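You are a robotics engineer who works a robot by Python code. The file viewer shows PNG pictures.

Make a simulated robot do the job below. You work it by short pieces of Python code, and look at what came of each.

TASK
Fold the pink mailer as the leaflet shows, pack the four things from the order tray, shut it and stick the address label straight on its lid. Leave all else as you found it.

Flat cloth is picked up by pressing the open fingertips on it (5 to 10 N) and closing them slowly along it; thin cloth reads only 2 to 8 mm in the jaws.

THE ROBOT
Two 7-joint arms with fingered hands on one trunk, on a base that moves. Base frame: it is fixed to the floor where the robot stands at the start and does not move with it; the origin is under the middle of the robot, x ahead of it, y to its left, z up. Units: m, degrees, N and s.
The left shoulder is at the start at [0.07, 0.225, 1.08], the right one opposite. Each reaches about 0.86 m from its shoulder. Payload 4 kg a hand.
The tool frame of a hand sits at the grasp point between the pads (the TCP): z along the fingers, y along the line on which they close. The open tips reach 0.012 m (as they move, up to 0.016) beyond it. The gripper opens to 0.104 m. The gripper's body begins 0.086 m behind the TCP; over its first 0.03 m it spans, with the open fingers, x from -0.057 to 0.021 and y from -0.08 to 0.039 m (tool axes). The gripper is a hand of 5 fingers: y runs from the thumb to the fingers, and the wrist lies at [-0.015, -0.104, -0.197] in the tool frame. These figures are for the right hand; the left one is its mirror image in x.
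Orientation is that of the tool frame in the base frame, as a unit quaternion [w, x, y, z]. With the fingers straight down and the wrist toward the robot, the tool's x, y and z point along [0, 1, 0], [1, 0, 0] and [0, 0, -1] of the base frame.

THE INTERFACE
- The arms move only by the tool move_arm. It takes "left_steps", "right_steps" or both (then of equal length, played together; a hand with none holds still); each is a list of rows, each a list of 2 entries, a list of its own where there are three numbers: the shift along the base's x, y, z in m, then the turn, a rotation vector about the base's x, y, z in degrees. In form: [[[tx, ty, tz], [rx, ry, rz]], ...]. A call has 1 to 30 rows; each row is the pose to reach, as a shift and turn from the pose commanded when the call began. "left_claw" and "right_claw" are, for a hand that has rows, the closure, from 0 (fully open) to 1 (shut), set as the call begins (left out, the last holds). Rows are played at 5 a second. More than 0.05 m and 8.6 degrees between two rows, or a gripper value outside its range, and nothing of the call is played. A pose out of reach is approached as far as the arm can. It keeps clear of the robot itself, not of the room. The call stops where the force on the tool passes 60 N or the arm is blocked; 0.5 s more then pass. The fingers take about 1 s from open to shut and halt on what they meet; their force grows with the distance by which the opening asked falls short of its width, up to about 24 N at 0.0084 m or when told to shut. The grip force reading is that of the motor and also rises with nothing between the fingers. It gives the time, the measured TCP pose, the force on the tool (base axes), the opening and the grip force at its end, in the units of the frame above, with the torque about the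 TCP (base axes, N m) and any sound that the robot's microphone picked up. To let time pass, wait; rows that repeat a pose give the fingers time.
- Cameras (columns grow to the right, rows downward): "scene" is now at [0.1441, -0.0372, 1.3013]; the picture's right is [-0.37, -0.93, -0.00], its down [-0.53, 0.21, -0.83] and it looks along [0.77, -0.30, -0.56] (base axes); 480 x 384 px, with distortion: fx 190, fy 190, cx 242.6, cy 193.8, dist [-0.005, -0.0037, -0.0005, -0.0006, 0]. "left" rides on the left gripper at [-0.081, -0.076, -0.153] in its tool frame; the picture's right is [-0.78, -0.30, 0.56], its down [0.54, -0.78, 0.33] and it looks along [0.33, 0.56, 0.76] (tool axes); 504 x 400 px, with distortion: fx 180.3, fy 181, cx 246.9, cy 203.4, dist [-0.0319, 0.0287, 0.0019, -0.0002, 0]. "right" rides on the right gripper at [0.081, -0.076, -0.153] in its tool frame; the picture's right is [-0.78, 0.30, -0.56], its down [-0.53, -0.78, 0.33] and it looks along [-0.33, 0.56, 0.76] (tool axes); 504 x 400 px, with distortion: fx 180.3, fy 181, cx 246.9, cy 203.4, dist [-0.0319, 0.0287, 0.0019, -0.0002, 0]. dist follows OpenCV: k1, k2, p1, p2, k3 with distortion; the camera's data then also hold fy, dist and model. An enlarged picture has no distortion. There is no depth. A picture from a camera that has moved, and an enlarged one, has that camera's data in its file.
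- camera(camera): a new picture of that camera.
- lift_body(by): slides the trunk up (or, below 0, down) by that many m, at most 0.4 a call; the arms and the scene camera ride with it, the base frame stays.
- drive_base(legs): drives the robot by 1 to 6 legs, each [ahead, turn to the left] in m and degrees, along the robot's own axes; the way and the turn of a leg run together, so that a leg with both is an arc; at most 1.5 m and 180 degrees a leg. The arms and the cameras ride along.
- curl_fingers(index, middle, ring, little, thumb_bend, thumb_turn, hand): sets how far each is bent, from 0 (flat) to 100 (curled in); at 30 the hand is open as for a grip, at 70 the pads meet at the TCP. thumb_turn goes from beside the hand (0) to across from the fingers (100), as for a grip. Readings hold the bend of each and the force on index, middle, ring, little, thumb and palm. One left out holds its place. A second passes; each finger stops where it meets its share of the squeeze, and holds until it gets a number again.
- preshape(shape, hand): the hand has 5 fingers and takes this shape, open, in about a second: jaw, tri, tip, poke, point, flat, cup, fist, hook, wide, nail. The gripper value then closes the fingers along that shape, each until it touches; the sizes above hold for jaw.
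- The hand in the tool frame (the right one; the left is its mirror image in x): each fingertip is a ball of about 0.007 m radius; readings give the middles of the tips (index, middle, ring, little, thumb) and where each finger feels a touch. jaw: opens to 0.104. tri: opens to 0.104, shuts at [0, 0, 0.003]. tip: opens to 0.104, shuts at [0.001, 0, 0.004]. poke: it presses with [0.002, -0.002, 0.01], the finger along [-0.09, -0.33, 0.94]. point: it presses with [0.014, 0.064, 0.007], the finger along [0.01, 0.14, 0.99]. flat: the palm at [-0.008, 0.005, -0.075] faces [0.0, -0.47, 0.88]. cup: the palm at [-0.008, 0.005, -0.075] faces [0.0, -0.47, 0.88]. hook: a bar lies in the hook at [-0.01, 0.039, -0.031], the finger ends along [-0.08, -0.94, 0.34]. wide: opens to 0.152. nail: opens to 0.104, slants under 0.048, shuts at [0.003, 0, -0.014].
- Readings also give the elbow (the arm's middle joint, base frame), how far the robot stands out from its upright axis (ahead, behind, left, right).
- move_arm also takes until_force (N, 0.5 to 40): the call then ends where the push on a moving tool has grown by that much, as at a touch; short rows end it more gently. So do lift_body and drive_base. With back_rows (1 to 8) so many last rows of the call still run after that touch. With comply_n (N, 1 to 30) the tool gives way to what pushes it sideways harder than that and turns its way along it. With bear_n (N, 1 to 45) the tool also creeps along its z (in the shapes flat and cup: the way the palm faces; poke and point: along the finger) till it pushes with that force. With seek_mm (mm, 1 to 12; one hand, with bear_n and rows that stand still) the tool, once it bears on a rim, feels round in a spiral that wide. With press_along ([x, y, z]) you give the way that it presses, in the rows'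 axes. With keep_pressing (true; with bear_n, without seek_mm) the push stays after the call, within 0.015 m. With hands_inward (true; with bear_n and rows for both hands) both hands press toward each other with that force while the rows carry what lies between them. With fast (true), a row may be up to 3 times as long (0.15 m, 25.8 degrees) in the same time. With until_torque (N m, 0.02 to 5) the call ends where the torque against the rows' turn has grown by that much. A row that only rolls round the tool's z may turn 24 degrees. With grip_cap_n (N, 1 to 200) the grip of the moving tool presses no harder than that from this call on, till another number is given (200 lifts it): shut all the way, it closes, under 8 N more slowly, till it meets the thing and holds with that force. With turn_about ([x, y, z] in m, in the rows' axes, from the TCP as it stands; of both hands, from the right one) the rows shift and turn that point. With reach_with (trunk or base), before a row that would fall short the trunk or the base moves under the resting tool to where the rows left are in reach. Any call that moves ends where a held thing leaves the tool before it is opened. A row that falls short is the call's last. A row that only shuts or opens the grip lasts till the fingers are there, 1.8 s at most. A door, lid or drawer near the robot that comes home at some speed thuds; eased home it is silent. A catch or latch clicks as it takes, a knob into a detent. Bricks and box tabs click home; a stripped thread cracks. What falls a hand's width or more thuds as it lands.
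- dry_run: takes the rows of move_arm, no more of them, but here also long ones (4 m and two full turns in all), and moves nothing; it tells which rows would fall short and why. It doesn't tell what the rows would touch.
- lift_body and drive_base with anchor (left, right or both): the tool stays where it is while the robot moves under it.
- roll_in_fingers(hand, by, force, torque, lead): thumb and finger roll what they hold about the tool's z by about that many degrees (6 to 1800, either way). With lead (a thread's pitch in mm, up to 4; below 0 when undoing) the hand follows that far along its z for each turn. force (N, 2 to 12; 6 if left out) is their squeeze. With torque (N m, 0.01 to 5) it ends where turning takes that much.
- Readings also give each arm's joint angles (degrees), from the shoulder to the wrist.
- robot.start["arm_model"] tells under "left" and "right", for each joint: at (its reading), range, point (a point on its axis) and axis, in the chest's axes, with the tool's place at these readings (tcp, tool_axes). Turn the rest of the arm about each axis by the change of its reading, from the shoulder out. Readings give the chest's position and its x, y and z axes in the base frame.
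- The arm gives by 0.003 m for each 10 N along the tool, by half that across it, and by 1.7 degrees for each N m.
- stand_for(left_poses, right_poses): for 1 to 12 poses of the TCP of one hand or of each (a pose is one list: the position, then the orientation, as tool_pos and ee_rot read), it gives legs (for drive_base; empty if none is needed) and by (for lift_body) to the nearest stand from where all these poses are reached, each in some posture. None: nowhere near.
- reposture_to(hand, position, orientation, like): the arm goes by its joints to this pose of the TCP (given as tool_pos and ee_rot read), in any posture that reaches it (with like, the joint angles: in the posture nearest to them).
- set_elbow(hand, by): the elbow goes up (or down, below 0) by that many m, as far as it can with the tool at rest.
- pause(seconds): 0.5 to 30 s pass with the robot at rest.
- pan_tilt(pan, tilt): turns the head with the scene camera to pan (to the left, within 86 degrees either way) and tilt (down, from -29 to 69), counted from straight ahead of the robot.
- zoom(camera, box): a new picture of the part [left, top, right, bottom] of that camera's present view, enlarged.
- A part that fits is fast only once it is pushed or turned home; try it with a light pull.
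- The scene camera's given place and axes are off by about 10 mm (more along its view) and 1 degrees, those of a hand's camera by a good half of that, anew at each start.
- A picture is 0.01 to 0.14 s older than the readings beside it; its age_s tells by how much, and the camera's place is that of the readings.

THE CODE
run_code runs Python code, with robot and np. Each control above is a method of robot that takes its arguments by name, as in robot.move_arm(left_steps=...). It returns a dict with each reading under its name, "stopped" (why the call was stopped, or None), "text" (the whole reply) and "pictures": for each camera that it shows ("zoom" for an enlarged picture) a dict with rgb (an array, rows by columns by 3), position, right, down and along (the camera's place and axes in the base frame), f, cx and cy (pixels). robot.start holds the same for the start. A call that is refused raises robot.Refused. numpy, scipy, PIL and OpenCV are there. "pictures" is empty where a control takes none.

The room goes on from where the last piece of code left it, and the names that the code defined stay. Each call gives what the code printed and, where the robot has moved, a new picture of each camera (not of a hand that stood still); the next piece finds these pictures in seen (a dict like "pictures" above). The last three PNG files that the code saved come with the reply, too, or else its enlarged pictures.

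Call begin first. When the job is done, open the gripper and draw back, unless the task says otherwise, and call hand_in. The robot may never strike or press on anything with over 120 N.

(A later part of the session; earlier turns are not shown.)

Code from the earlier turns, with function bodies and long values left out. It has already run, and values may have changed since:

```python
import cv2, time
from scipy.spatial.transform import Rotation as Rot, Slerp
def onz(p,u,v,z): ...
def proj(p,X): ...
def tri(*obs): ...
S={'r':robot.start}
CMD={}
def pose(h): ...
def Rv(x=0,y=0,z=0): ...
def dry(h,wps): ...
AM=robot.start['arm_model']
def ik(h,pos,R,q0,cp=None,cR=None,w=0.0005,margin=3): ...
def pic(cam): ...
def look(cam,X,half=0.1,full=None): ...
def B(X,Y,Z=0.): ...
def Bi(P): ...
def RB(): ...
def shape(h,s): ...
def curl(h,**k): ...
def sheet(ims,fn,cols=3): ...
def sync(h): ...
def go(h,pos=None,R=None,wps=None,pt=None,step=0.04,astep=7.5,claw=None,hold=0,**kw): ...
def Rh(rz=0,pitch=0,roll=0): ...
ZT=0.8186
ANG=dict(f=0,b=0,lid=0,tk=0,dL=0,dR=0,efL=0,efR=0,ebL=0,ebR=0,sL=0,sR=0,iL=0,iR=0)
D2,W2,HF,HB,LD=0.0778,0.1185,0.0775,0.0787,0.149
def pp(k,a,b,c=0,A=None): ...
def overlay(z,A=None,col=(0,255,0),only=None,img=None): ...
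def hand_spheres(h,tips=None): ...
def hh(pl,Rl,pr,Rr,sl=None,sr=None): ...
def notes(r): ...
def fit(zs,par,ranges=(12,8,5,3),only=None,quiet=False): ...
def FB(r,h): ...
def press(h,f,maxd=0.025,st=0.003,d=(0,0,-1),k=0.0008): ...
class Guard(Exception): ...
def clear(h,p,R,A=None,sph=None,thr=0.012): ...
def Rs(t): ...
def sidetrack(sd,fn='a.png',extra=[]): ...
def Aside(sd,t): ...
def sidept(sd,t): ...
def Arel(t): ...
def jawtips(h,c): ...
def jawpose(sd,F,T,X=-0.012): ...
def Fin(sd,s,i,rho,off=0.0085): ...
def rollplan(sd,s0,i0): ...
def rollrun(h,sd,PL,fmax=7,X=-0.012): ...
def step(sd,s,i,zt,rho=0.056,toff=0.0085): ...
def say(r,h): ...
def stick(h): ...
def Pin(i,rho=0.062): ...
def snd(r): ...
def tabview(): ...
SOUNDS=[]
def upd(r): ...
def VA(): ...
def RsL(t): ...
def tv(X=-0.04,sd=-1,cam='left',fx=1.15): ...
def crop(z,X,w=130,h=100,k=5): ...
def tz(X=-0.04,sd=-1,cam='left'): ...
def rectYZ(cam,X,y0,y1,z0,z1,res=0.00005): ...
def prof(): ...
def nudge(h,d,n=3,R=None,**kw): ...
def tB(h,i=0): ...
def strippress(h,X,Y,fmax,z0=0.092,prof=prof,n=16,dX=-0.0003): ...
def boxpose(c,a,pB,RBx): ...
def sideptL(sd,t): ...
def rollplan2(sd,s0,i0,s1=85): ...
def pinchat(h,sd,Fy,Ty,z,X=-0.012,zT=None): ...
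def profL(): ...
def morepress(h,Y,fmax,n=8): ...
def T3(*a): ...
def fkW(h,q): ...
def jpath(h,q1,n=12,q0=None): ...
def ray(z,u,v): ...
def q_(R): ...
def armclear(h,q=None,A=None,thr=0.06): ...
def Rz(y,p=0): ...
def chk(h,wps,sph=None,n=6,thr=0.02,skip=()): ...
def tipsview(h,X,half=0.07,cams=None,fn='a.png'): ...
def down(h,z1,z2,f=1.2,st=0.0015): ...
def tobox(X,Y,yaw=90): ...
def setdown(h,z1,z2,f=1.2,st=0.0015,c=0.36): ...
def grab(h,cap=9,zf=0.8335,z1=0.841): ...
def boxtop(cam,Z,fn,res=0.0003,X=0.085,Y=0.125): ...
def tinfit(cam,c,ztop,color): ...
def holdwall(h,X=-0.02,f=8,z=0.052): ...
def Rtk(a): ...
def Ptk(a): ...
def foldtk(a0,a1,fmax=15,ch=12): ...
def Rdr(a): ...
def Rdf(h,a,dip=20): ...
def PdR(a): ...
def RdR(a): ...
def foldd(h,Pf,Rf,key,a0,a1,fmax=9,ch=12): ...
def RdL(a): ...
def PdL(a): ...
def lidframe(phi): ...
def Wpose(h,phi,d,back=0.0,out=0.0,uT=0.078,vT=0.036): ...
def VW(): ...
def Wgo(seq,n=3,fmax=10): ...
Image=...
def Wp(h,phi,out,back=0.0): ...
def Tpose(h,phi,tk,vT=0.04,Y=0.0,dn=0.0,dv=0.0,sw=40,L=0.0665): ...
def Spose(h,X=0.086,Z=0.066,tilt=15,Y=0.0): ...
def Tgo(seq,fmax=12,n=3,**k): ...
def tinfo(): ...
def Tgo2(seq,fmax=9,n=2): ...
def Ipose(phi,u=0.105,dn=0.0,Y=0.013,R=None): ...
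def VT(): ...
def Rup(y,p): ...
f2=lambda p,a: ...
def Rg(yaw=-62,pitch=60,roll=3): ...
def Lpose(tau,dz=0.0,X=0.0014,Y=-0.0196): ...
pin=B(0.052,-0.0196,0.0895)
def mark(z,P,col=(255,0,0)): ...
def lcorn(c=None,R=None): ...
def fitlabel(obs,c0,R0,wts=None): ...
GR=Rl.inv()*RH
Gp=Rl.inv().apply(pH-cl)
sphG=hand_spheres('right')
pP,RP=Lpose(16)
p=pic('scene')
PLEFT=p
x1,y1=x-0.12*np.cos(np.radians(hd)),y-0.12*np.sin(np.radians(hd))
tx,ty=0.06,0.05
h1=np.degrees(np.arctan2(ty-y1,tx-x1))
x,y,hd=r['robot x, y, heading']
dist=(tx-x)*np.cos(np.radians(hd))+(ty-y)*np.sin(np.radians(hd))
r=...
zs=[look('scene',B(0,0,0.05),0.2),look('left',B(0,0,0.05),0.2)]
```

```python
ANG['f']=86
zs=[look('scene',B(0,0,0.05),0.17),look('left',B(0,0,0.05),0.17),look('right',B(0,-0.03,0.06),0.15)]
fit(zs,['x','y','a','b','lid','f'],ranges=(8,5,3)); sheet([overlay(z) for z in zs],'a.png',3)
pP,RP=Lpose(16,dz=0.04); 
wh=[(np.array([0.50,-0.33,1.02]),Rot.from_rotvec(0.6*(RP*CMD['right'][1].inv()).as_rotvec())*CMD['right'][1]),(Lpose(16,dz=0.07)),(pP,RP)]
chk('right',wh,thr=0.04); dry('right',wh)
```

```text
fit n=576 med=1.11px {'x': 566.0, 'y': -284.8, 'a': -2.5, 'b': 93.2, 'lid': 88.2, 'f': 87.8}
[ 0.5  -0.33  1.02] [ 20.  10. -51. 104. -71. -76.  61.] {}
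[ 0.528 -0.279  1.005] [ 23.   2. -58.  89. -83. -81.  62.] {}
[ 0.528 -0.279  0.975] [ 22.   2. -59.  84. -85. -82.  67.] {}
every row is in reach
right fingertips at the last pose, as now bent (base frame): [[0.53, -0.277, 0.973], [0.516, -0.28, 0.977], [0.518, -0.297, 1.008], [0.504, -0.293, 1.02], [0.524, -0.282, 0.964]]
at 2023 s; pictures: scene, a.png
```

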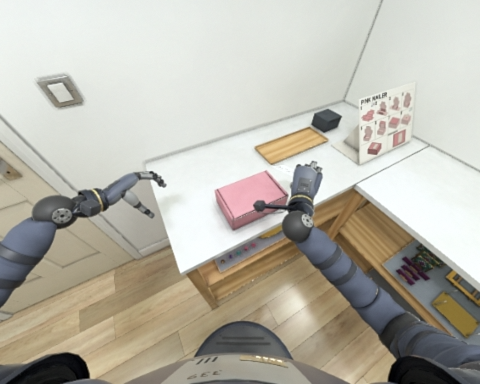

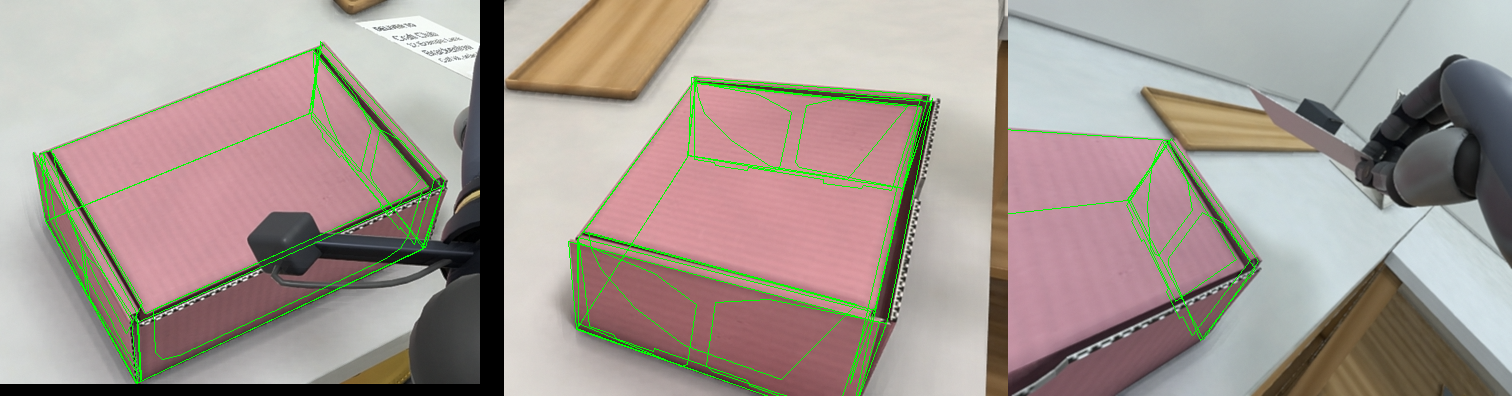

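```python
try:
    r=go('right',wps=wh,step=0.02,astep=5,hold=3); print(r['right_joint angles'],r['right_elbow'])
except Guard as e: print('G',e)
shape('left','poke'); sync('left')
sphL=hand_spheres('left'); tiL=np.array(S['r']['left_fingertips'][0])
pP0,RP0=Lpose(14)
for yaw in (-60,-80,-100):
    for pt in (10,25):
        R=Rh(yaw,pt); p=B(0.05,-0.0196,0.091)-R.apply(tiL); q,e,a,_=ik('left',p,R,np.array([50,40,-60,80,-20,40,60.]))
        p2=B(-0.04,-0.0196,0.089)-R.apply(tiL); q2,e2,a,_=ik('left',p2,R,q)
        print(yaw,pt,hh(p,R,pP0,RP0,sphL,sphG),q.round(),round(e,3),q2.round(),clear('left',p,R,sph=sphL,thr=0.03))
print(S['r']['left_joint angles'])
```

```text
t2026 | r tcpB [-0.0375  0.005   0.1565] idxB [-0.0359  0.0072  0.1554] F [ 0.4 -0.6 -0.4] ff [8.7, 5.6, 0.1, 0.1, 14.4, 0.0] w 0.0000 
   >> right_touch: [[0.0028, -0.0045, 0.0004], [-0.0099, -0.0069, -0.0016], -, -, [-0.0024, -0.0064, 0.003]]
[21.6, 1.2, -58.4, 83.9, -85.7, -80.8, 67.3] [0.1179, -0.2344, 0.9517]
left poke [66.0, 91.0, 92.0, 92.0, 100.0, 94.0] [[-0.0024, 0.0062, 0.0051], [0.0091, -0.0039, -0.0445], [0.0245, -0.0065, -0.0508], [0.0388, -0.0079, -0.0559], [-0.0114, -0.0004, -0.0375]] 0.0
-60 10 (24, 'cam', 'rng0') [  78.   18. -100.   75.   47.  -35.   50.] 0.0 [  75.   18. -100.   90.   32.  -47.   66.] {'b': (18, 'idx2+'), 'lid': (4, 'idx2-')}
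-60 25 (-11, 'cam', 'palm') [ 66.  24. -91.  82.  12. -31.  68.] 0.0 [ 60.  23. -90.  96.   3. -45.  73.] {'b': (18, 'idx2+'), 'lid': (4, 'idx2-')}
-80 10 (31, 'cam', 'mid0') [  94.   11. -131.   66.  -43.    9.  153.] 0.0 [ 104.    4. -144.   85.   -8.   -9.  133.] {'b': (18, 'idx2+'), 'lid': (4, 'idx2-')}
-80 25 (11, 'cam', 'palm') [  80.   22. -113.   72.    4.    0.   85.] 0.0 [  78.   24. -111.   89.    1.  -17.   85.] {'b': (18, 'idx2+'), 'lid': (4, 'idx2-')}
-100 10 (53, 'cam', 'palm') [ 74.  14. -89.  49. -62.  43. 125.] 0.0 [  78.   19. -102.   74.  -74.   28.  150.] {'b': (18, 'idx2+'), 'lid': (4, 'idx2-')}
-100 25 (49, 'cam', 'palm') [ 67.  18. -83.  52. -46.  38. 104.] 0.0 [ 66.  25. -90.  76. -61.  21. 126.] {'b': (18, 'idx2+'), 'lid': (4, 'idx2-')}
[-4.8, 57.0, 1.1, 119.9, 76.1, -37.8, 11.8]
at 2028 s; pictures: scene, right, left
```

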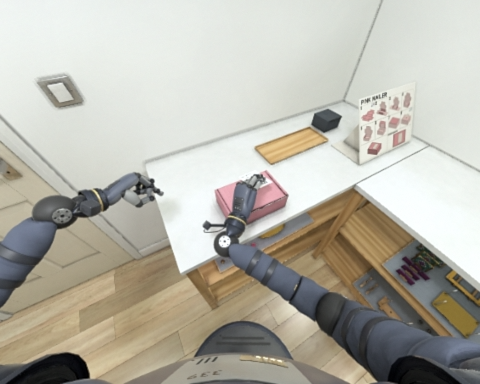

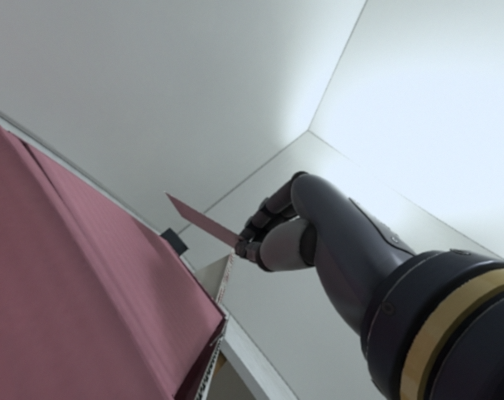

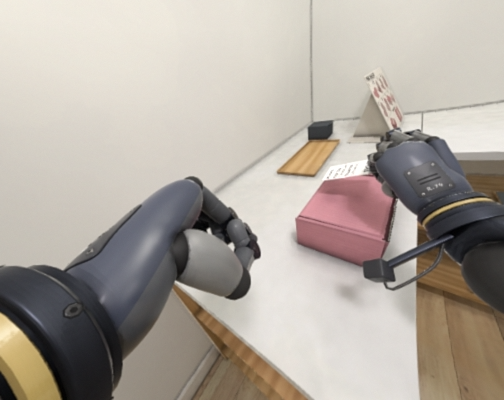

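```python
RLp=Rh(-100,20)
def Lp(X,Y,Z,R=None): R=R or RLp; return B(X,Y,Z)-R.apply(tiL),R
wl=[Lp(0.12,0.20,0.20,Rot.from_rotvec(0.6*(RLp*CMD['left'][1].inv()).as_rotvec())*CMD['left'][1]),Lp(0.11,0.11,0.18),Lp(0.09,0.03,0.15)]
chk('left',wl,thr=0.04); dry('left',wl)
p0,R0=CMD['left']
for p,R in wl:
    print([hh(p0+(p-p0)*t,Rot.from_rotvec((R*R0.inv()).as_rotvec()*t)*R0,*pose('right'),sphL,sphG) for t in (0.33,0.66,1)]); p0,R0=p,R
```

```text
[ 0.696 -0.082  1.02 ] [ 39.  39. -22.  83.  91. -63. -36.] {}
[ 0.685 -0.173  1.001] [ 53.  26. -33.  65.  89. -72. -57.] {}
[ 0.661 -0.252  0.971] [ 56.  15. -37.  56.  85. -65. -59.] {}
every row is in reach
left fingertips at the last pose, as now bent (base frame): [[0.658, -0.259, 0.968], [0.675, -0.235, 1.012], [0.692, -0.233, 1.015], [0.706, -0.234, 1.021], [0.655, -0.237, 1.007]]
[(143, 'idx2', 'cam'), (156, 'idx2', 'cam'), (177, 'idx2', 'cam')]
[(171, 'idx2', 'cam'), (155, 'idx1', 'idx0'), (140, 'idx0', 'idx0')]
[(125, 'idx0', 'idx0'), (112, 'idx0', 'idx0'), (102, 'idx0', 'idx0')]
at 2028 s; pictures: scene
```

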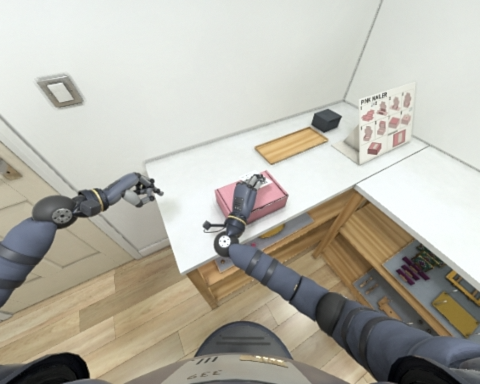

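```python
try:
    r=go('left',wps=wl,step=0.025,hold=2); print(r['left_joint angles'],r['left_elbow'])
    r=go('right',*Lpose(16,dz=0.015),step=0.008,hold=3)
except Guard as e: print('G',e)
def views():
    return look('scene',B(0.0,-0.01,0.08),0.14),look('left',B(0.0,-0.02,0.08),0.15),look('right',B(0.01,-0.02,0.09),0.10)
def labW():
    p,R=pose('right'); Rl=R*GR.inv(); return p-Rl.apply(Gp),Rl
ZS=views()
for z,fn in zip(ZS,('s1.png','l1.png','v1.png')):
    z2=dict(z); z2['rgb']=overlay(z); Image.fromarray(cv2.resize(mark(z2,lcorn(*labW()),(0,0,255)),None,fx=2,fy=2)).save(fn)
```

```text
t2031 | l tcpB [0.0948 0.0366 0.1524] idxB [0.0923 0.0358 0.1496] F [ 0.  -0.4  0.3] ff [0.1, 0.1, 0.1, 0.0, 0.0, 0.0] w 0.0000 
   >> right_touch: [[0.0025, -0.0054, 0.0003], [-0.0101, -0.0065, -0.0021], -, -, [-0.0021, -0.0058, 0.0025]]
[55.6, 15.2, -36.5, 55.7, 84.8, -65.6, -58.9] [0.503, 0.1339, 1.0863]
t2033 | r tcpB [-0.0384  0.0029  0.1308] idxB [-0.0368  0.005   0.1297] F [-0.   0.3 -0.2] ff [8.8, 5.6, 0.1, 0.1, 14.4, 0.1] w 0.0000 
   >> right_touch: [[0.003, -0.0046, -0.0003], [-0.0105, -0.0068, -0.0016], -, -, [-0.0023, -0.006, 0.0028]]
at 2033 s; pictures: scene, right, left, s1.png, l1.png, v1.png
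```

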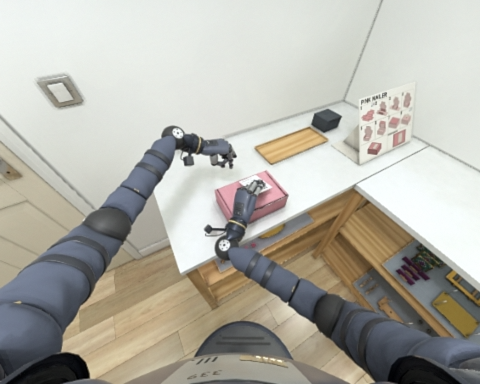

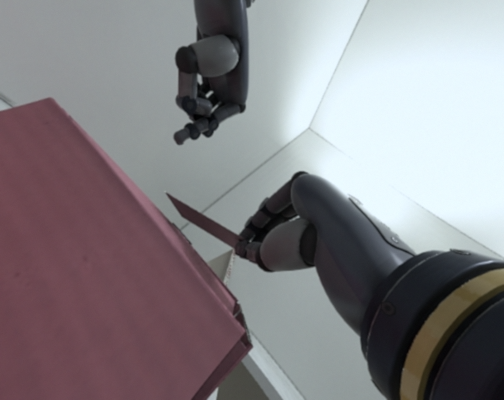

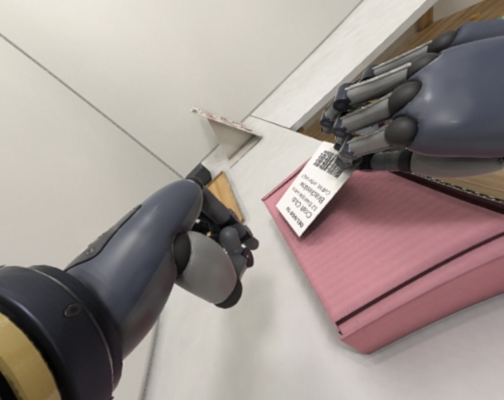

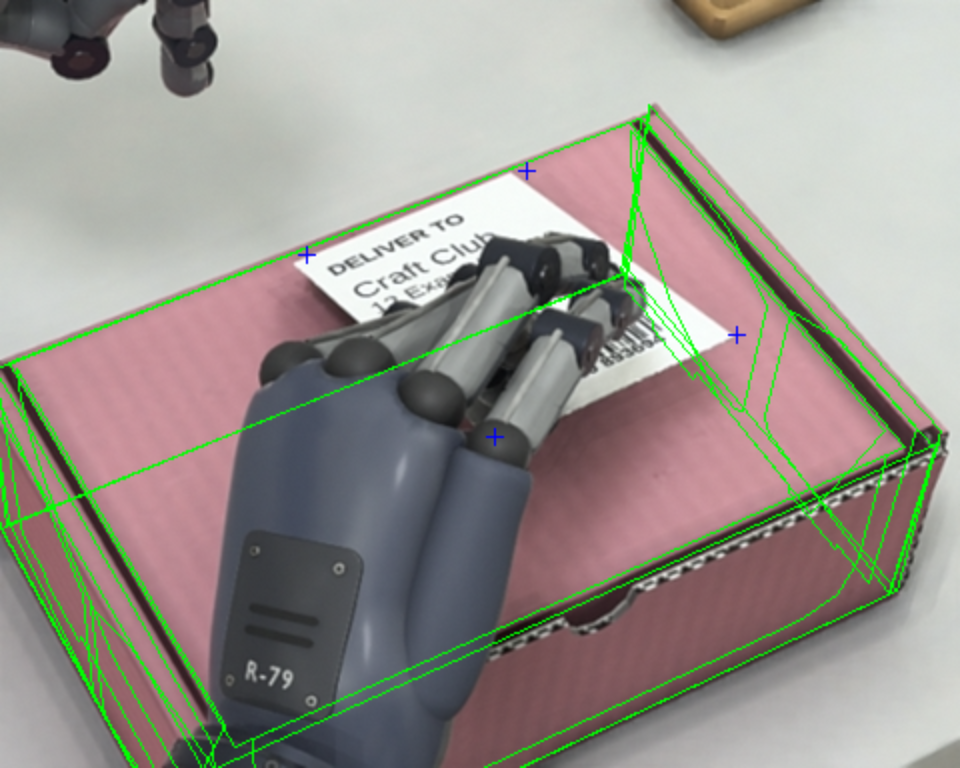

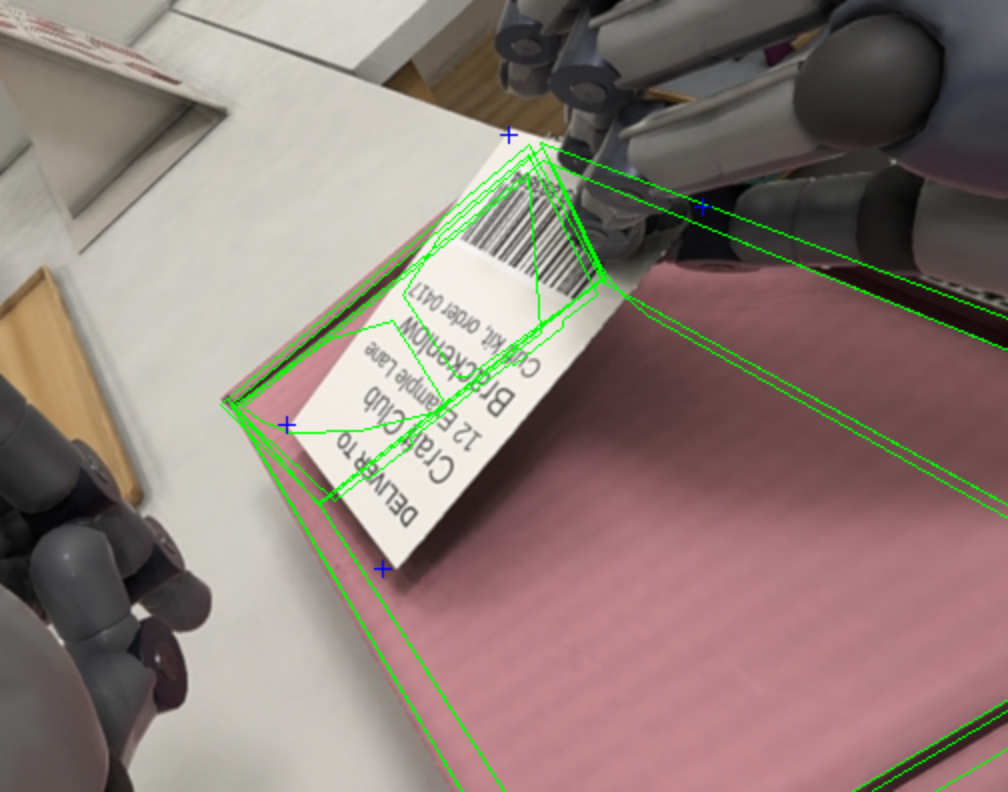

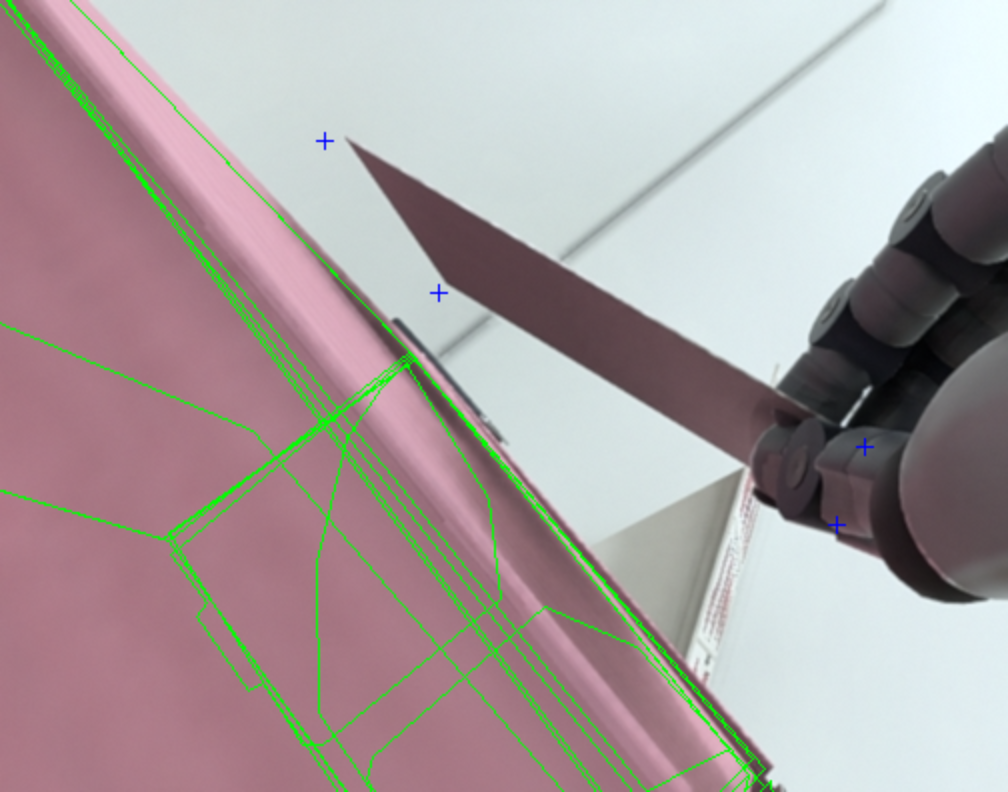

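```python
zb=[look('scene',B(0,0,0.05),0.17),look('left',B(0,0.02,0.06),0.24)]
fit(zb,['x','y','a','b','lid'],ranges=(5,4,3)); sheet([overlay(z) for z in zb],'a.png',2)
Sx,Lx,Vx=ZS
obs=[(Sx,0,(293,259)),(Sx,1,(514,173)),(Sx,2,(729,335)),(Lx,0,(396,569)),(Lx,1,(293,425)),(Lx,2,(510,131)),(Vx,0,(345,137)),(Vx,1,(446,283)),(Vx,3,(842,426))]
for i in (0,1,2):
    X,e=tri(*[f2(z,uv) for z,j,uv in obs if j==i and z is not Vx]); print(i,Bi(X).round(4),e)
for i in (0,1):
    X,e=tri(*[f2(z,uv) for z,j,uv in obs if j==i]); print(i,Bi(X).round(4),e)
for o in (obs[:6],obs):
    cl,Rl=fitlabel(o,*labW()); print(Bi(lcorn(cl,Rl)).round(4),(RB().inv()*Rl).as_euler('xyz',degrees=True).round(1))
print('model',Bi(lcorn(*labW())).round(4))
```

```text
fit n=368 med=0.99px {'x': 565.7, 'y': -285.2, 'a': -2.5, 'b': 91.7, 'lid': 91.8}
0 [0.0548 0.0234 0.0987] [0.0001, 0.0001]
1 [ 0.056  -0.0529  0.0974] [0.0003, 0.0003]
2 [-0.051  -0.0562  0.1279] [0.0005, 0.0005]
0 [0.0543 0.0224 0.098 ] [0.0012, 0.0006, 0.0017]
1 [ 0.056  -0.053   0.0973] [0.0003, 0.0003, 0.0001]
res mm [0.4 0.3 0.6 0.5 1.  1.2]
[[ 0.0554  0.0226  0.0977]
 [ 0.0569 -0.0533  0.0964]
 [-0.0519 -0.056   0.1284]
 [-0.0534  0.02    0.1297]] [ 1.  16.4  1.4]
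res mm [1.2 1.3 0.3 2.1 1.6 1.2 3.8 1.1 5.7]
[[ 0.0572  0.0208  0.0957]
 [ 0.0574 -0.0552  0.0963]
 [-0.0514 -0.0553  0.1281]
 [-0.0517  0.0207  0.1274]] [-0.5 16.3  0. ]
model [[ 0.0579  0.0174  0.0949]
 [ 0.058  -0.0586  0.0947]
 [-0.051  -0.0587  0.1261]
 [-0.051   0.0173  0.1263]]
at 2033 s; pictures: a.png
```

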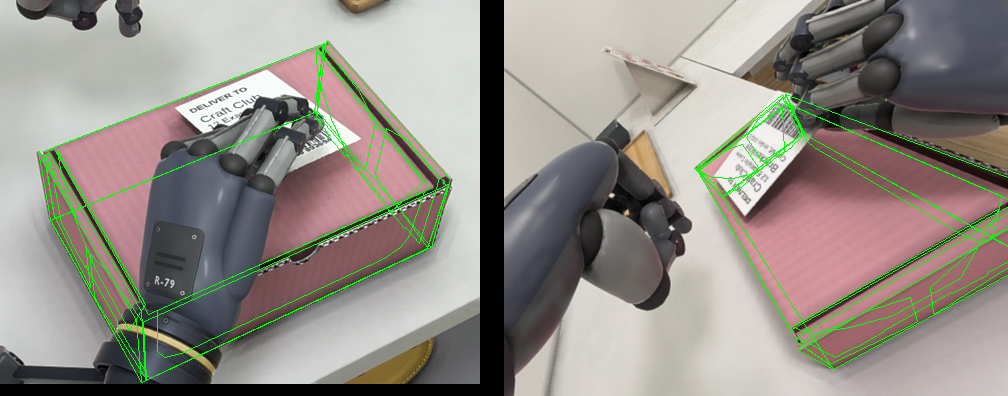

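```python
cl,Rl=fitlabel(obs[:6],*labW()); pH,RH=CMD['right']
GR=Rl.inv()*RH; Gp=Rl.inv().apply(pH-cl)
ANG['lid']=89.5
p,R=Lpose(15,dz=0.004,X=0.0012); print(clear('right',p,R,sph=sphG,thr=0.02))
try:
    r=go('right',p,R,step=0.004,astep=2,hold=4)
except Guard as e: print('G',e)
ZS=[look('scene',B(0.01,-0.02,0.09),0.10),look('left',B(0.01,-0.02,0.09),0.12),look('right',B(0.01,-0.02,0.09),0.10)]
def lidlines(z):
    im=mark(z,lcorn(*labW()),(0,0,255))
    C=np.array([pp('lid',u,v,-0.0013) for u,v in((-.1078,0),(.1078,0),(.1078,LD),(-.1078,LD))]); uv=proj(z,C)
    cv2.polylines(im,[np.int32(np.round(uv*8))],True,(0,255,0),1,cv2.LINE_AA,3); return im
for z,fn in zip(ZS,('s1.png','l1.png','v1.png')):
    Image.fromarray(cv2.resize(lidlines(z),None,fx=2,fy=2)).save(fn)
```

```text
res mm [0.4 0.3 0.6 0.5 1.  1.2]
{'f': (14, 'th0+'), 'lid': (12, 'th0-'), 'tk': (13, 'th0+')}
t2034 | r tcpB [-0.0356  0.0014  0.1163] idxB [-0.034   0.0036  0.1153] F [ 0.   0.1 -0.1] ff [8.6, 5.6, 0.1, 0.1, 14.5, 0.1] w 0.0000 
   >> right_touch: [[0.003, -0.0049, -0.0003], [-0.0096, -0.007, -0.0017], -, -, [-0.0017, -0.0065, 0.0031]]
at 2034 s; pictures: scene, right, s1.png, l1.png, v1.png
```

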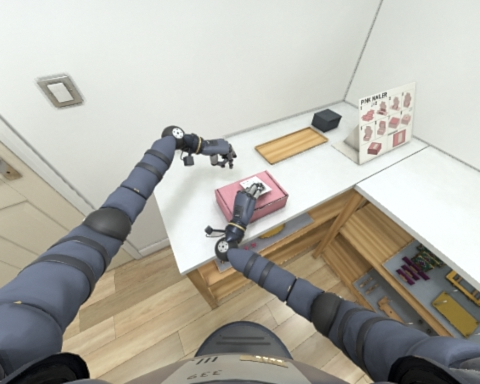

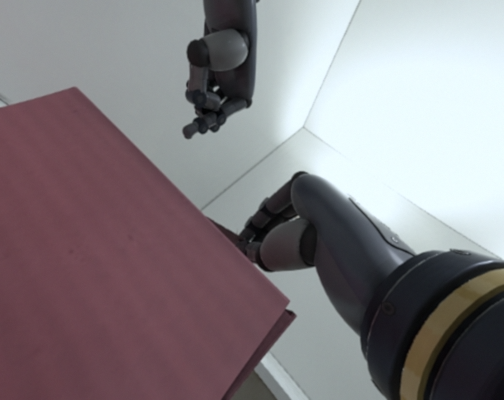

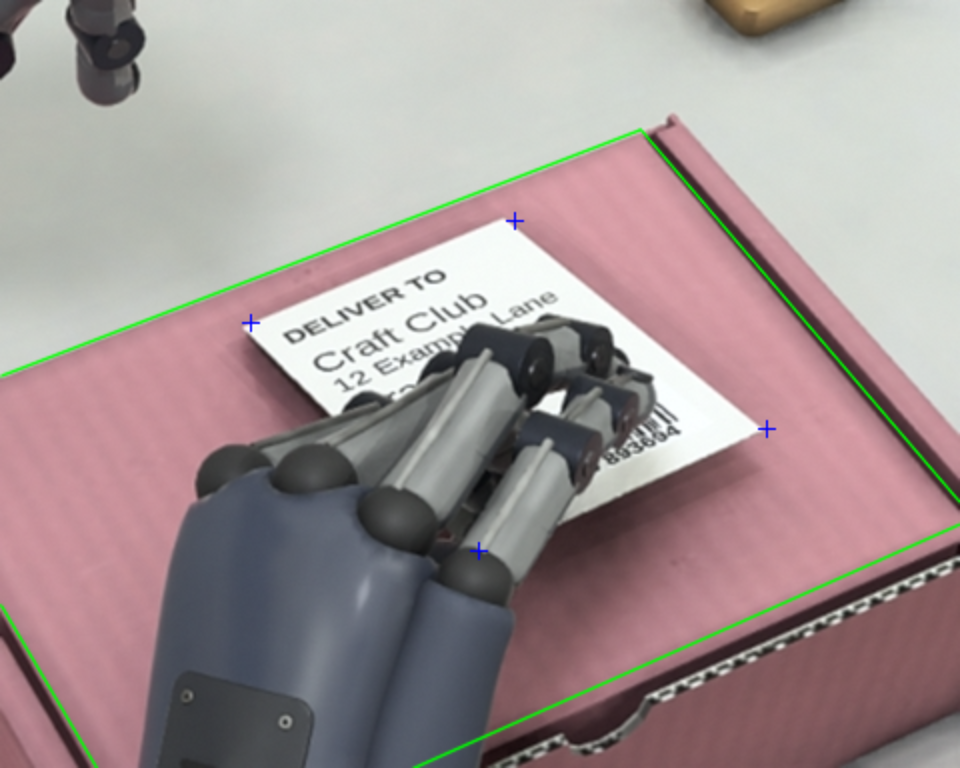

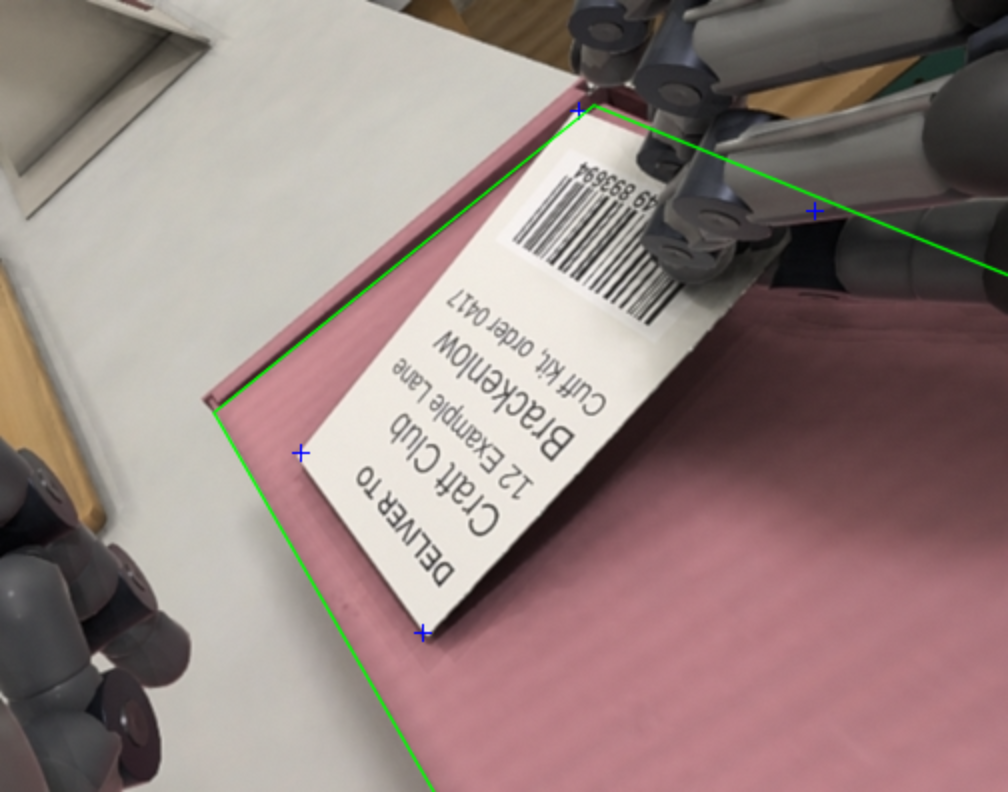

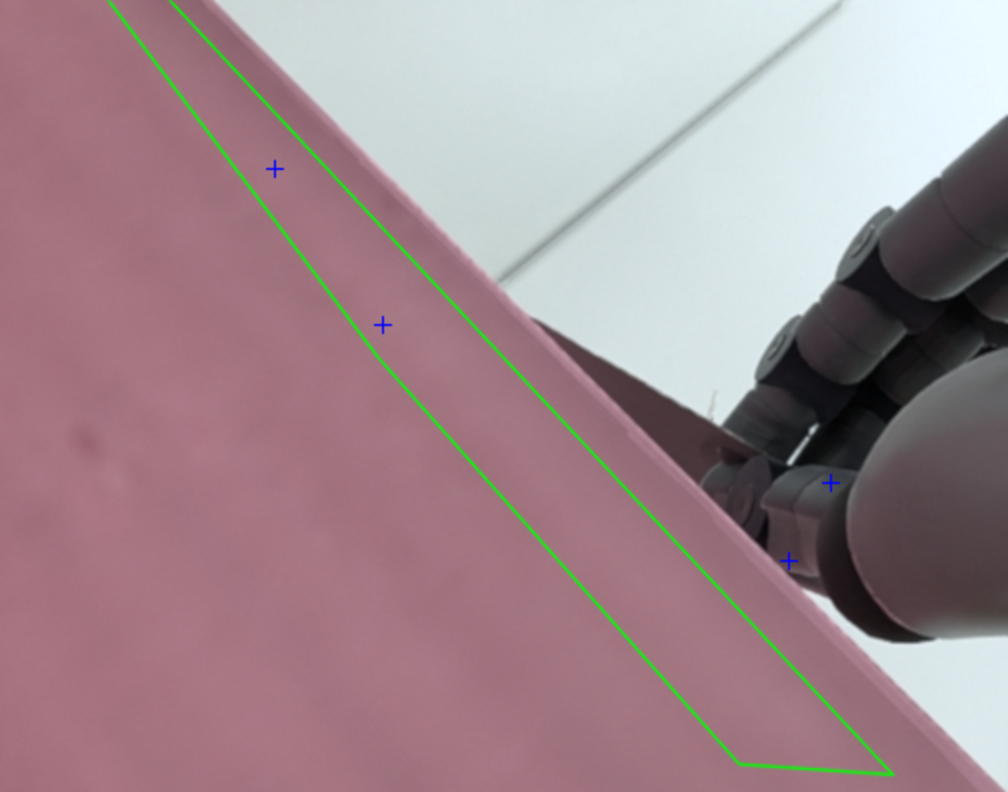

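```python
Sx,Lx,Vx=ZS
obs=[(Sx,0,(243,327)),(Sx,1,(506,219)),(Sx,2,(760,429)),(Lx,0,(429,636)),(Lx,1,(302,459)),(Lx,2,(580,112))]
P3=[]
for i in (0,1,2):
    X,e=tri(*[f2(z,uv) for z,j,uv in obs if j==i]); P3.append(Bi(X)); print(i,Bi(X).round(4),e)
print('yaw from far edge',np.degrees(np.arctan2(P3[1][0]-P3[0][0],P3[0][1]-P3[1][1])),'from long edge',np.degrees(np.arctan2(P3[1][1]-P3[2][1],P3[1][0]-P3[2][0])))
cl,Rl=fitlabel(obs,*labW()); print((RB().inv()*Rl).as_euler('xyz',degrees=True).round(1))
boxtop('scene',0.0825,'t1.png',res=0.0003); boxtop('left',0.0825,'t2.png',res=0.0003)
```

```text
0 [0.0577 0.0201 0.0856] [0.0001, 0.0001]
1 [ 0.0596 -0.0566  0.0846] [0.0006, 0.0006]
2 [-0.0504 -0.0576  0.1136] [0.0, 0.0]
yaw from far edge 1.4345296373032954 from long edge 0.49128775204075353
res mm [0.1 0.6 0.2 0.4 0.6 0.1]
[ 0.  14.5  0.9]
at 2034 s; pictures: t1.png, t2.png
```

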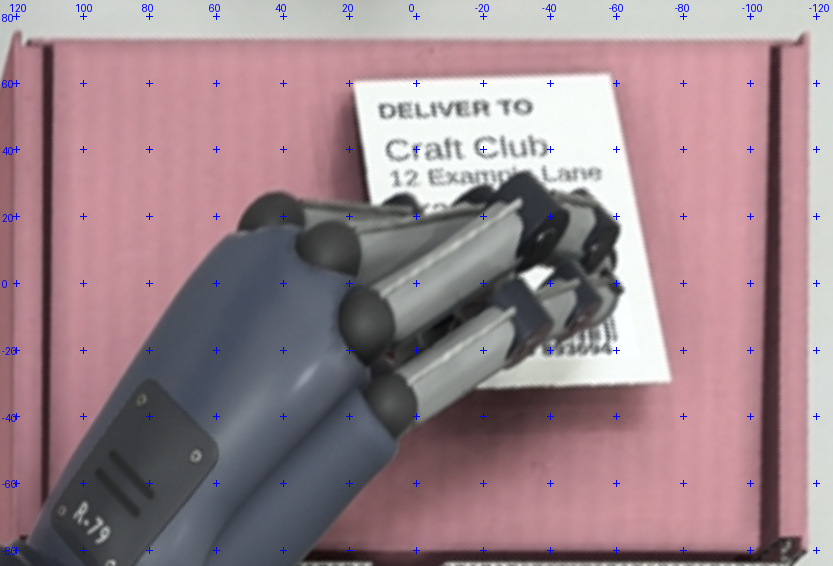

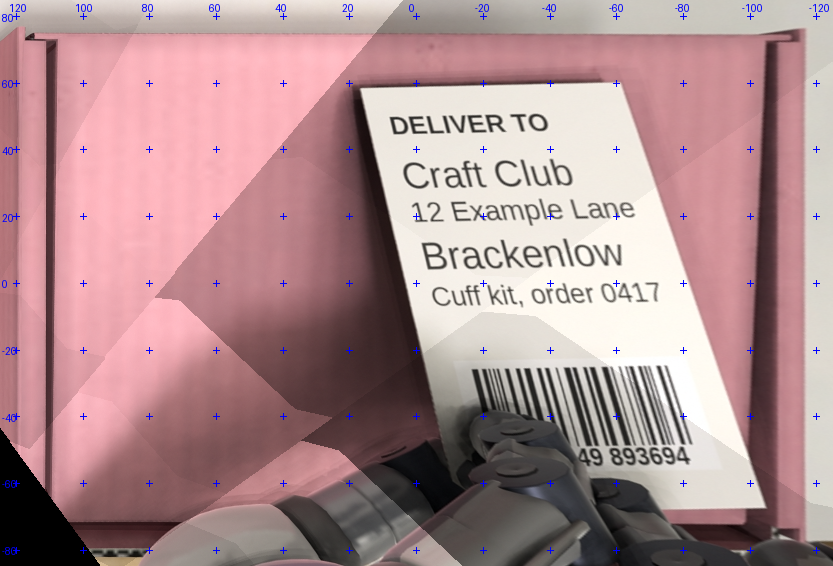

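```python
pH,RH=CMD['right']; cen=B(0.004,-0.0185,0.10); dRz=Rv(z=-1.3)
pN=cen+dRz.apply(pH-cen)+RB().apply([-0.002,0.0003,0]); RN=dRz*RH
try:
    r=go('right',pN,RN,step=0.002,astep=0.7,hold=4)
    r=go('left',*Lp(0.051,-0.018,0.112),step=0.01,hold=3)
    for i in range(4):
        r=nudge('right',(0,0,-0.0015),n=1,hold=4,quiet=True); print(i,FB(r,'right').round(2),r['right_finger forces'],Bi(pose('right')[0]).round(4))
        if FB(r,'right')[2]>0.5: break
except Guard as e: print('G',e)
boxtop('scene',0.0815,'t1.png',res=0.0003)
z=look('left',B(0.03,-0.02,0.085),0.08); Image.fromarray(cv2.resize(np.array(z['rgb']),None,fx=2,fy=2)).save('l1.png')
```

```text
t2036 | r tcpB [-0.0376  0.0031  0.1158] idxB [-0.0359  0.0052  0.1148] F [-0.1 -0.1  0.3] ff [8.7, 5.5, 0.0, 0.1, 14.4, 0.0] w 0.0000 
   >> right_touch: [[0.0032, -0.0054, 0.0002], [-0.0099, -0.0069, -0.0009], -, -, [-0.0025, -0.006, 0.0031]]
t2038 | l tcpB [ 0.054  -0.0107  0.1141] idxB [ 0.0515 -0.0116  0.1113] F [-0.2 -0.6  0.2] ff [0.0, 0.0, 0.0, 0.0, 0.0, 0.0] w 0.0000 
   >> right_touch: [[0.003, -0.0045, 0.0003], [-0.01, -0.0069, -0.0003], -, -, [-0.0018, -0.0069, 0.003]]
0 [-0.21  0.08 -0.54] [8.7, 5.7, 0.0, 0.1, 14.4, 0.0] [-0.037   0.003   0.1147]
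1 [-0.19 -0.07 -0.34] [8.7, 5.6, 0.0, 0.1, 14.4, 0.0] [-0.0393  0.0036  0.113 ]
2 [ 0.06  0.14 -0.11] [8.9, 5.5, 0.0, 0.1, 14.4, 0.0] [-0.037   0.0032  0.1115]
3 [-0.04 -0.03  0.19] [9.3, 5.4, 0.1, 0.1, 14.5, 0.1] [-0.0368  0.0037  0.1102]
at 2043 s; pictures: scene, right, left, t1.png, l1.png
```

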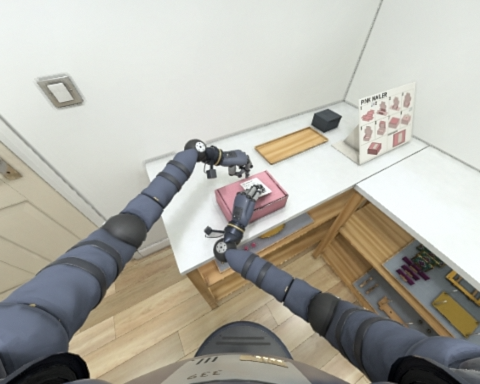

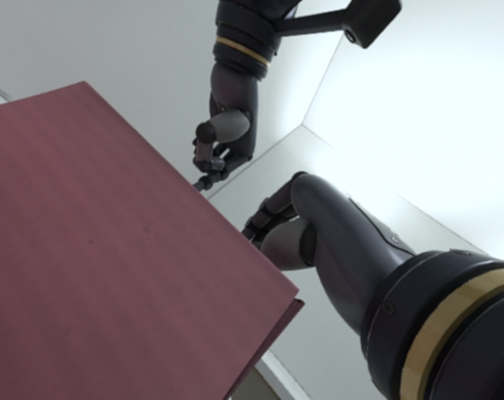

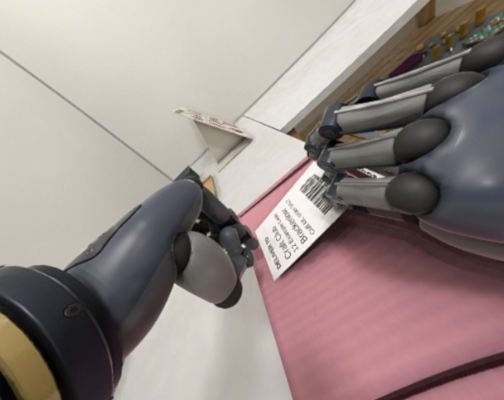

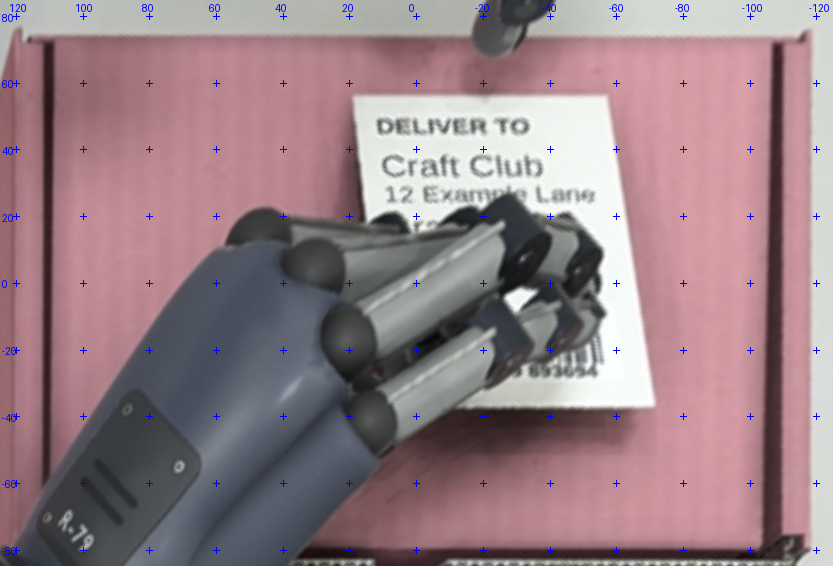

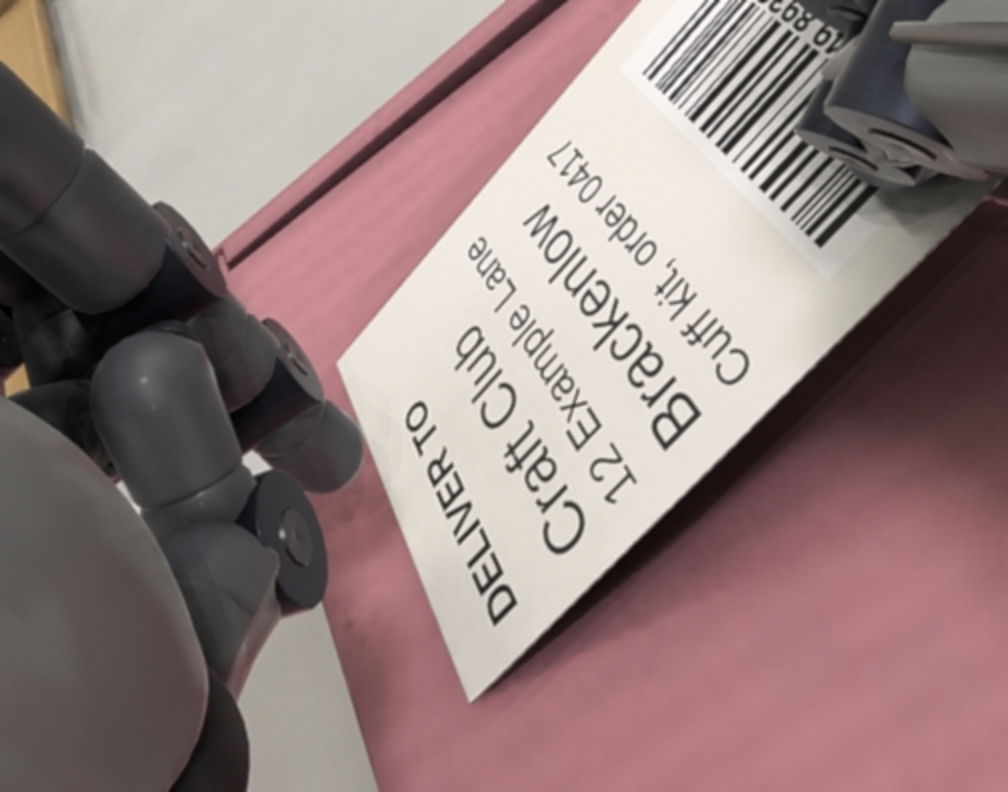

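```python
try:
    d=np.array([0.0485,-0.019,0.096])-tB('left',0)
    r=nudge('left',d,n=4,hold=3,quiet=True); print(tB('left',0).round(4),FB(r,'left').round(1))
    r=press('left',3.0,maxd=0.012,st=0.0015); print(tB('left',0).round(4),FB(r,'left').round(1),r['left_finger forces'],FB(r,'right').round(1),r['right_finger forces'],r.get('left_touch'))
except Guard as e: print('G',e)
boxtop('scene',0.0815,'t1.png',res=0.0003)
z=look('left',B(0.02,-0.02,0.085),0.09); Image.fromarray(cv2.resize(np.array(z['rgb']),None,fx=2,fy=2)).save('l1.png'); print(SOUNDS[-1])
```

```text
[ 0.0495 -0.0185  0.0968] [-0.2  0.5 -0.2]
t2051 | l tcpB [ 0.0512 -0.0195  0.0927] idxB [ 0.0487 -0.0203  0.0898] F [1.8 0.6 4.2] ff [4.7, 0.0, 0.0, 0.0, 0.0, 0.0] w 0.0000 
   >> left_touch: [[-0.0045, 0.0035, 0.0116], -, -, -, -]
   >> right_touch: [[0.0031, -0.004, -0.0002], [-0.0087, -0.0078, -0.002], -, -, [-0.0018, -0.0069, 0.0033]]
[ 0.0487 -0.0203  0.0898] [1.8 0.6 4.2] [4.7, 0.0, 0.0, 0.0, 0.0, 0.0] [-0.9 -0.1 -0.1] [8.7, 5.3, 0.0, 0.1, 14.6, 0.0] [[-0.0045, 0.0035, 0.0116], None, None, None, None]
(1310.7, 'heard: click, click')
at 2051 s; pictures: scene, left, t1.png, l1.png
```

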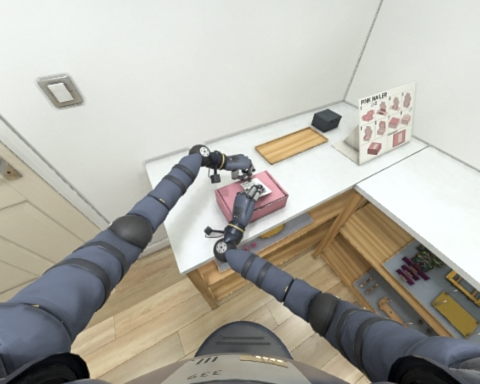

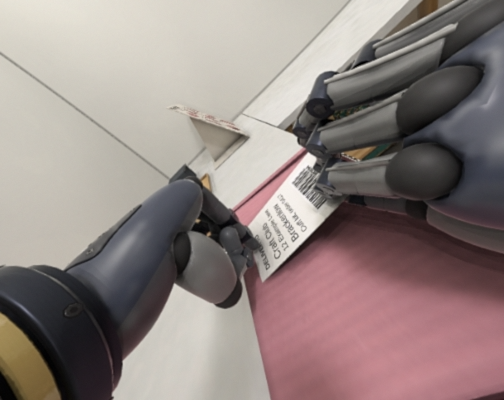

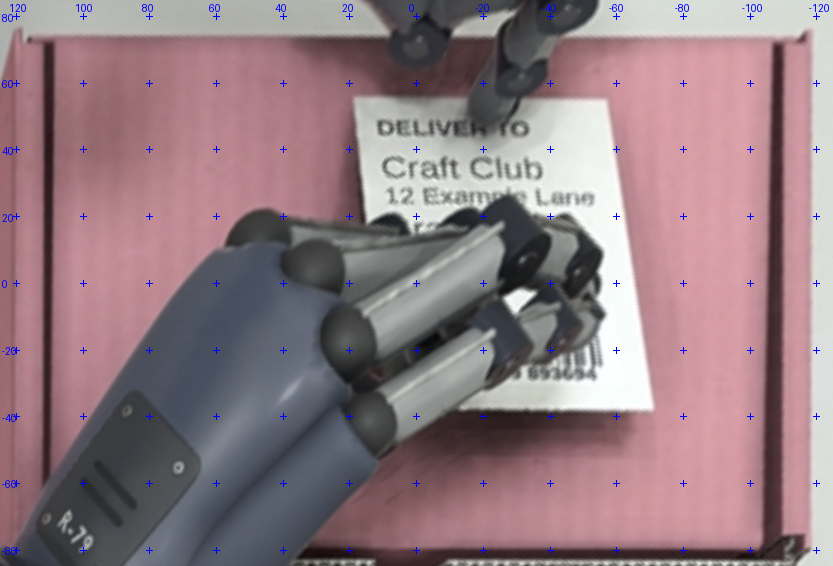

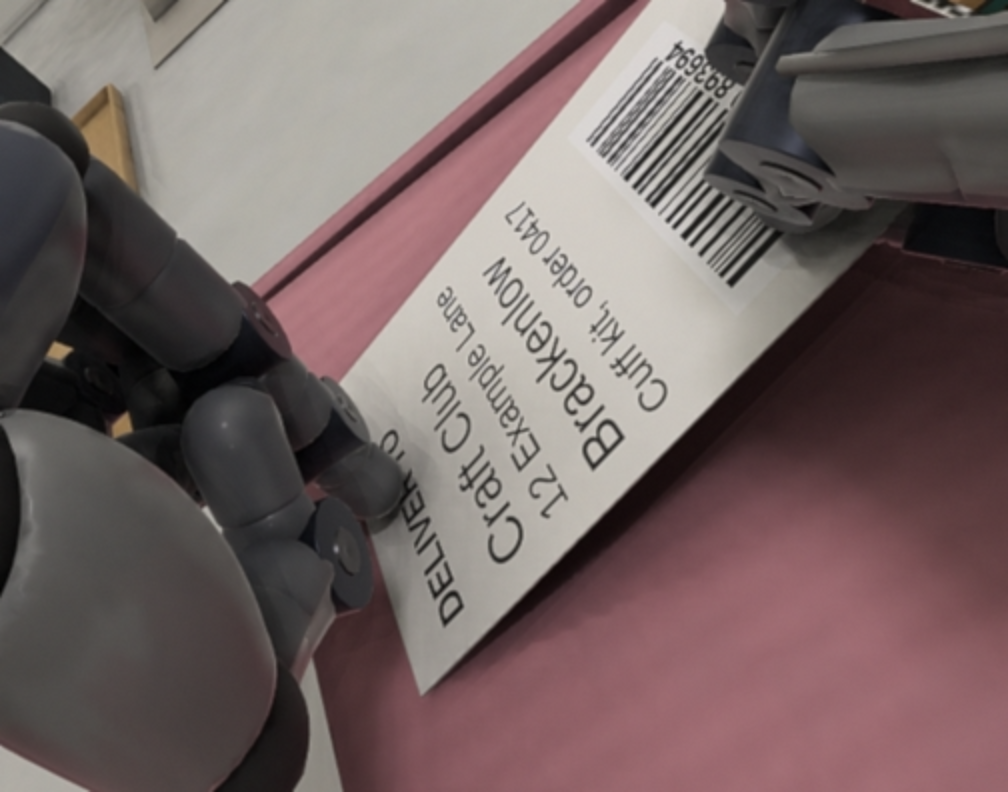

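```python
r=curl('right',thumb_bend=66); print(FB(r,'left').round(1),FB(r,'right').round(1),tB('right',4).round(4))
r=curl('right',index=62,middle=62); print(FB(r,'left').round(1),FB(r,'right').round(1),tB('right',4).round(4),r['left_finger forces'])
boxtop('scene',0.0815,'t1.png',res=0.0003)
z=look('left',B(0.0,-0.02,0.085),0.10); Image.fromarray(cv2.resize(np.array(z['rgb']),None,fx=2,fy=2)).save('l1.png'); print(SOUNDS[-1])
print(clear('right',*pose('right'),thr=0.03))
```

```text
right [75.0, 75.0, 54.0, 54.0, 70.0, 100.0] [[0.0051, -0.0034, -0.0027], [-0.0109, -0.0039, -0.0062], [-0.0278, 0.028, 0.0003], [-0.0418, 0.0311, -0.0119], [0.0018, -0.0144, 0.0062]] [3.3, 0.0, 0.0, 0.0, 3.5, 0.0]
[1.  0.2 3.7] [-0.2 -0.1  0. ] [-0.0402  0.0016  0.0953]
right [63.0, 62.0, 54.0, 54.0, 72.0, 100.0] [[0.0043, 0.0165, 0.0029], [-0.0103, 0.0173, 0.0043], [-0.0278, 0.028, 0.0003], [-0.0418, 0.0311, -0.0119], [0.002, -0.0093, 0.0043]] [0.1, 0.0, 0.1, 0.0, 0.5, 0.0]
[ 0.5 -0.9  4.6] [-0.4  0.  -0.7] [-0.0383  0.0024  0.1002] [4.5, 0.0, 0.0, 0.0, 0.0, 0.1]
(1310.7, 'heard: click, click')
{'f': (11, 'th0+'), 'efL': (16, 'palm-'), 'lid': (6, 'th0-'), 'dL': (23, 'th0+'), 'tk': (9, 'th0+'), 'sL': (15, 'palm+'), 'iL': (18, 'palm+')}
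at 2056 s; pictures: scene, right, t1.png, l1.png
```

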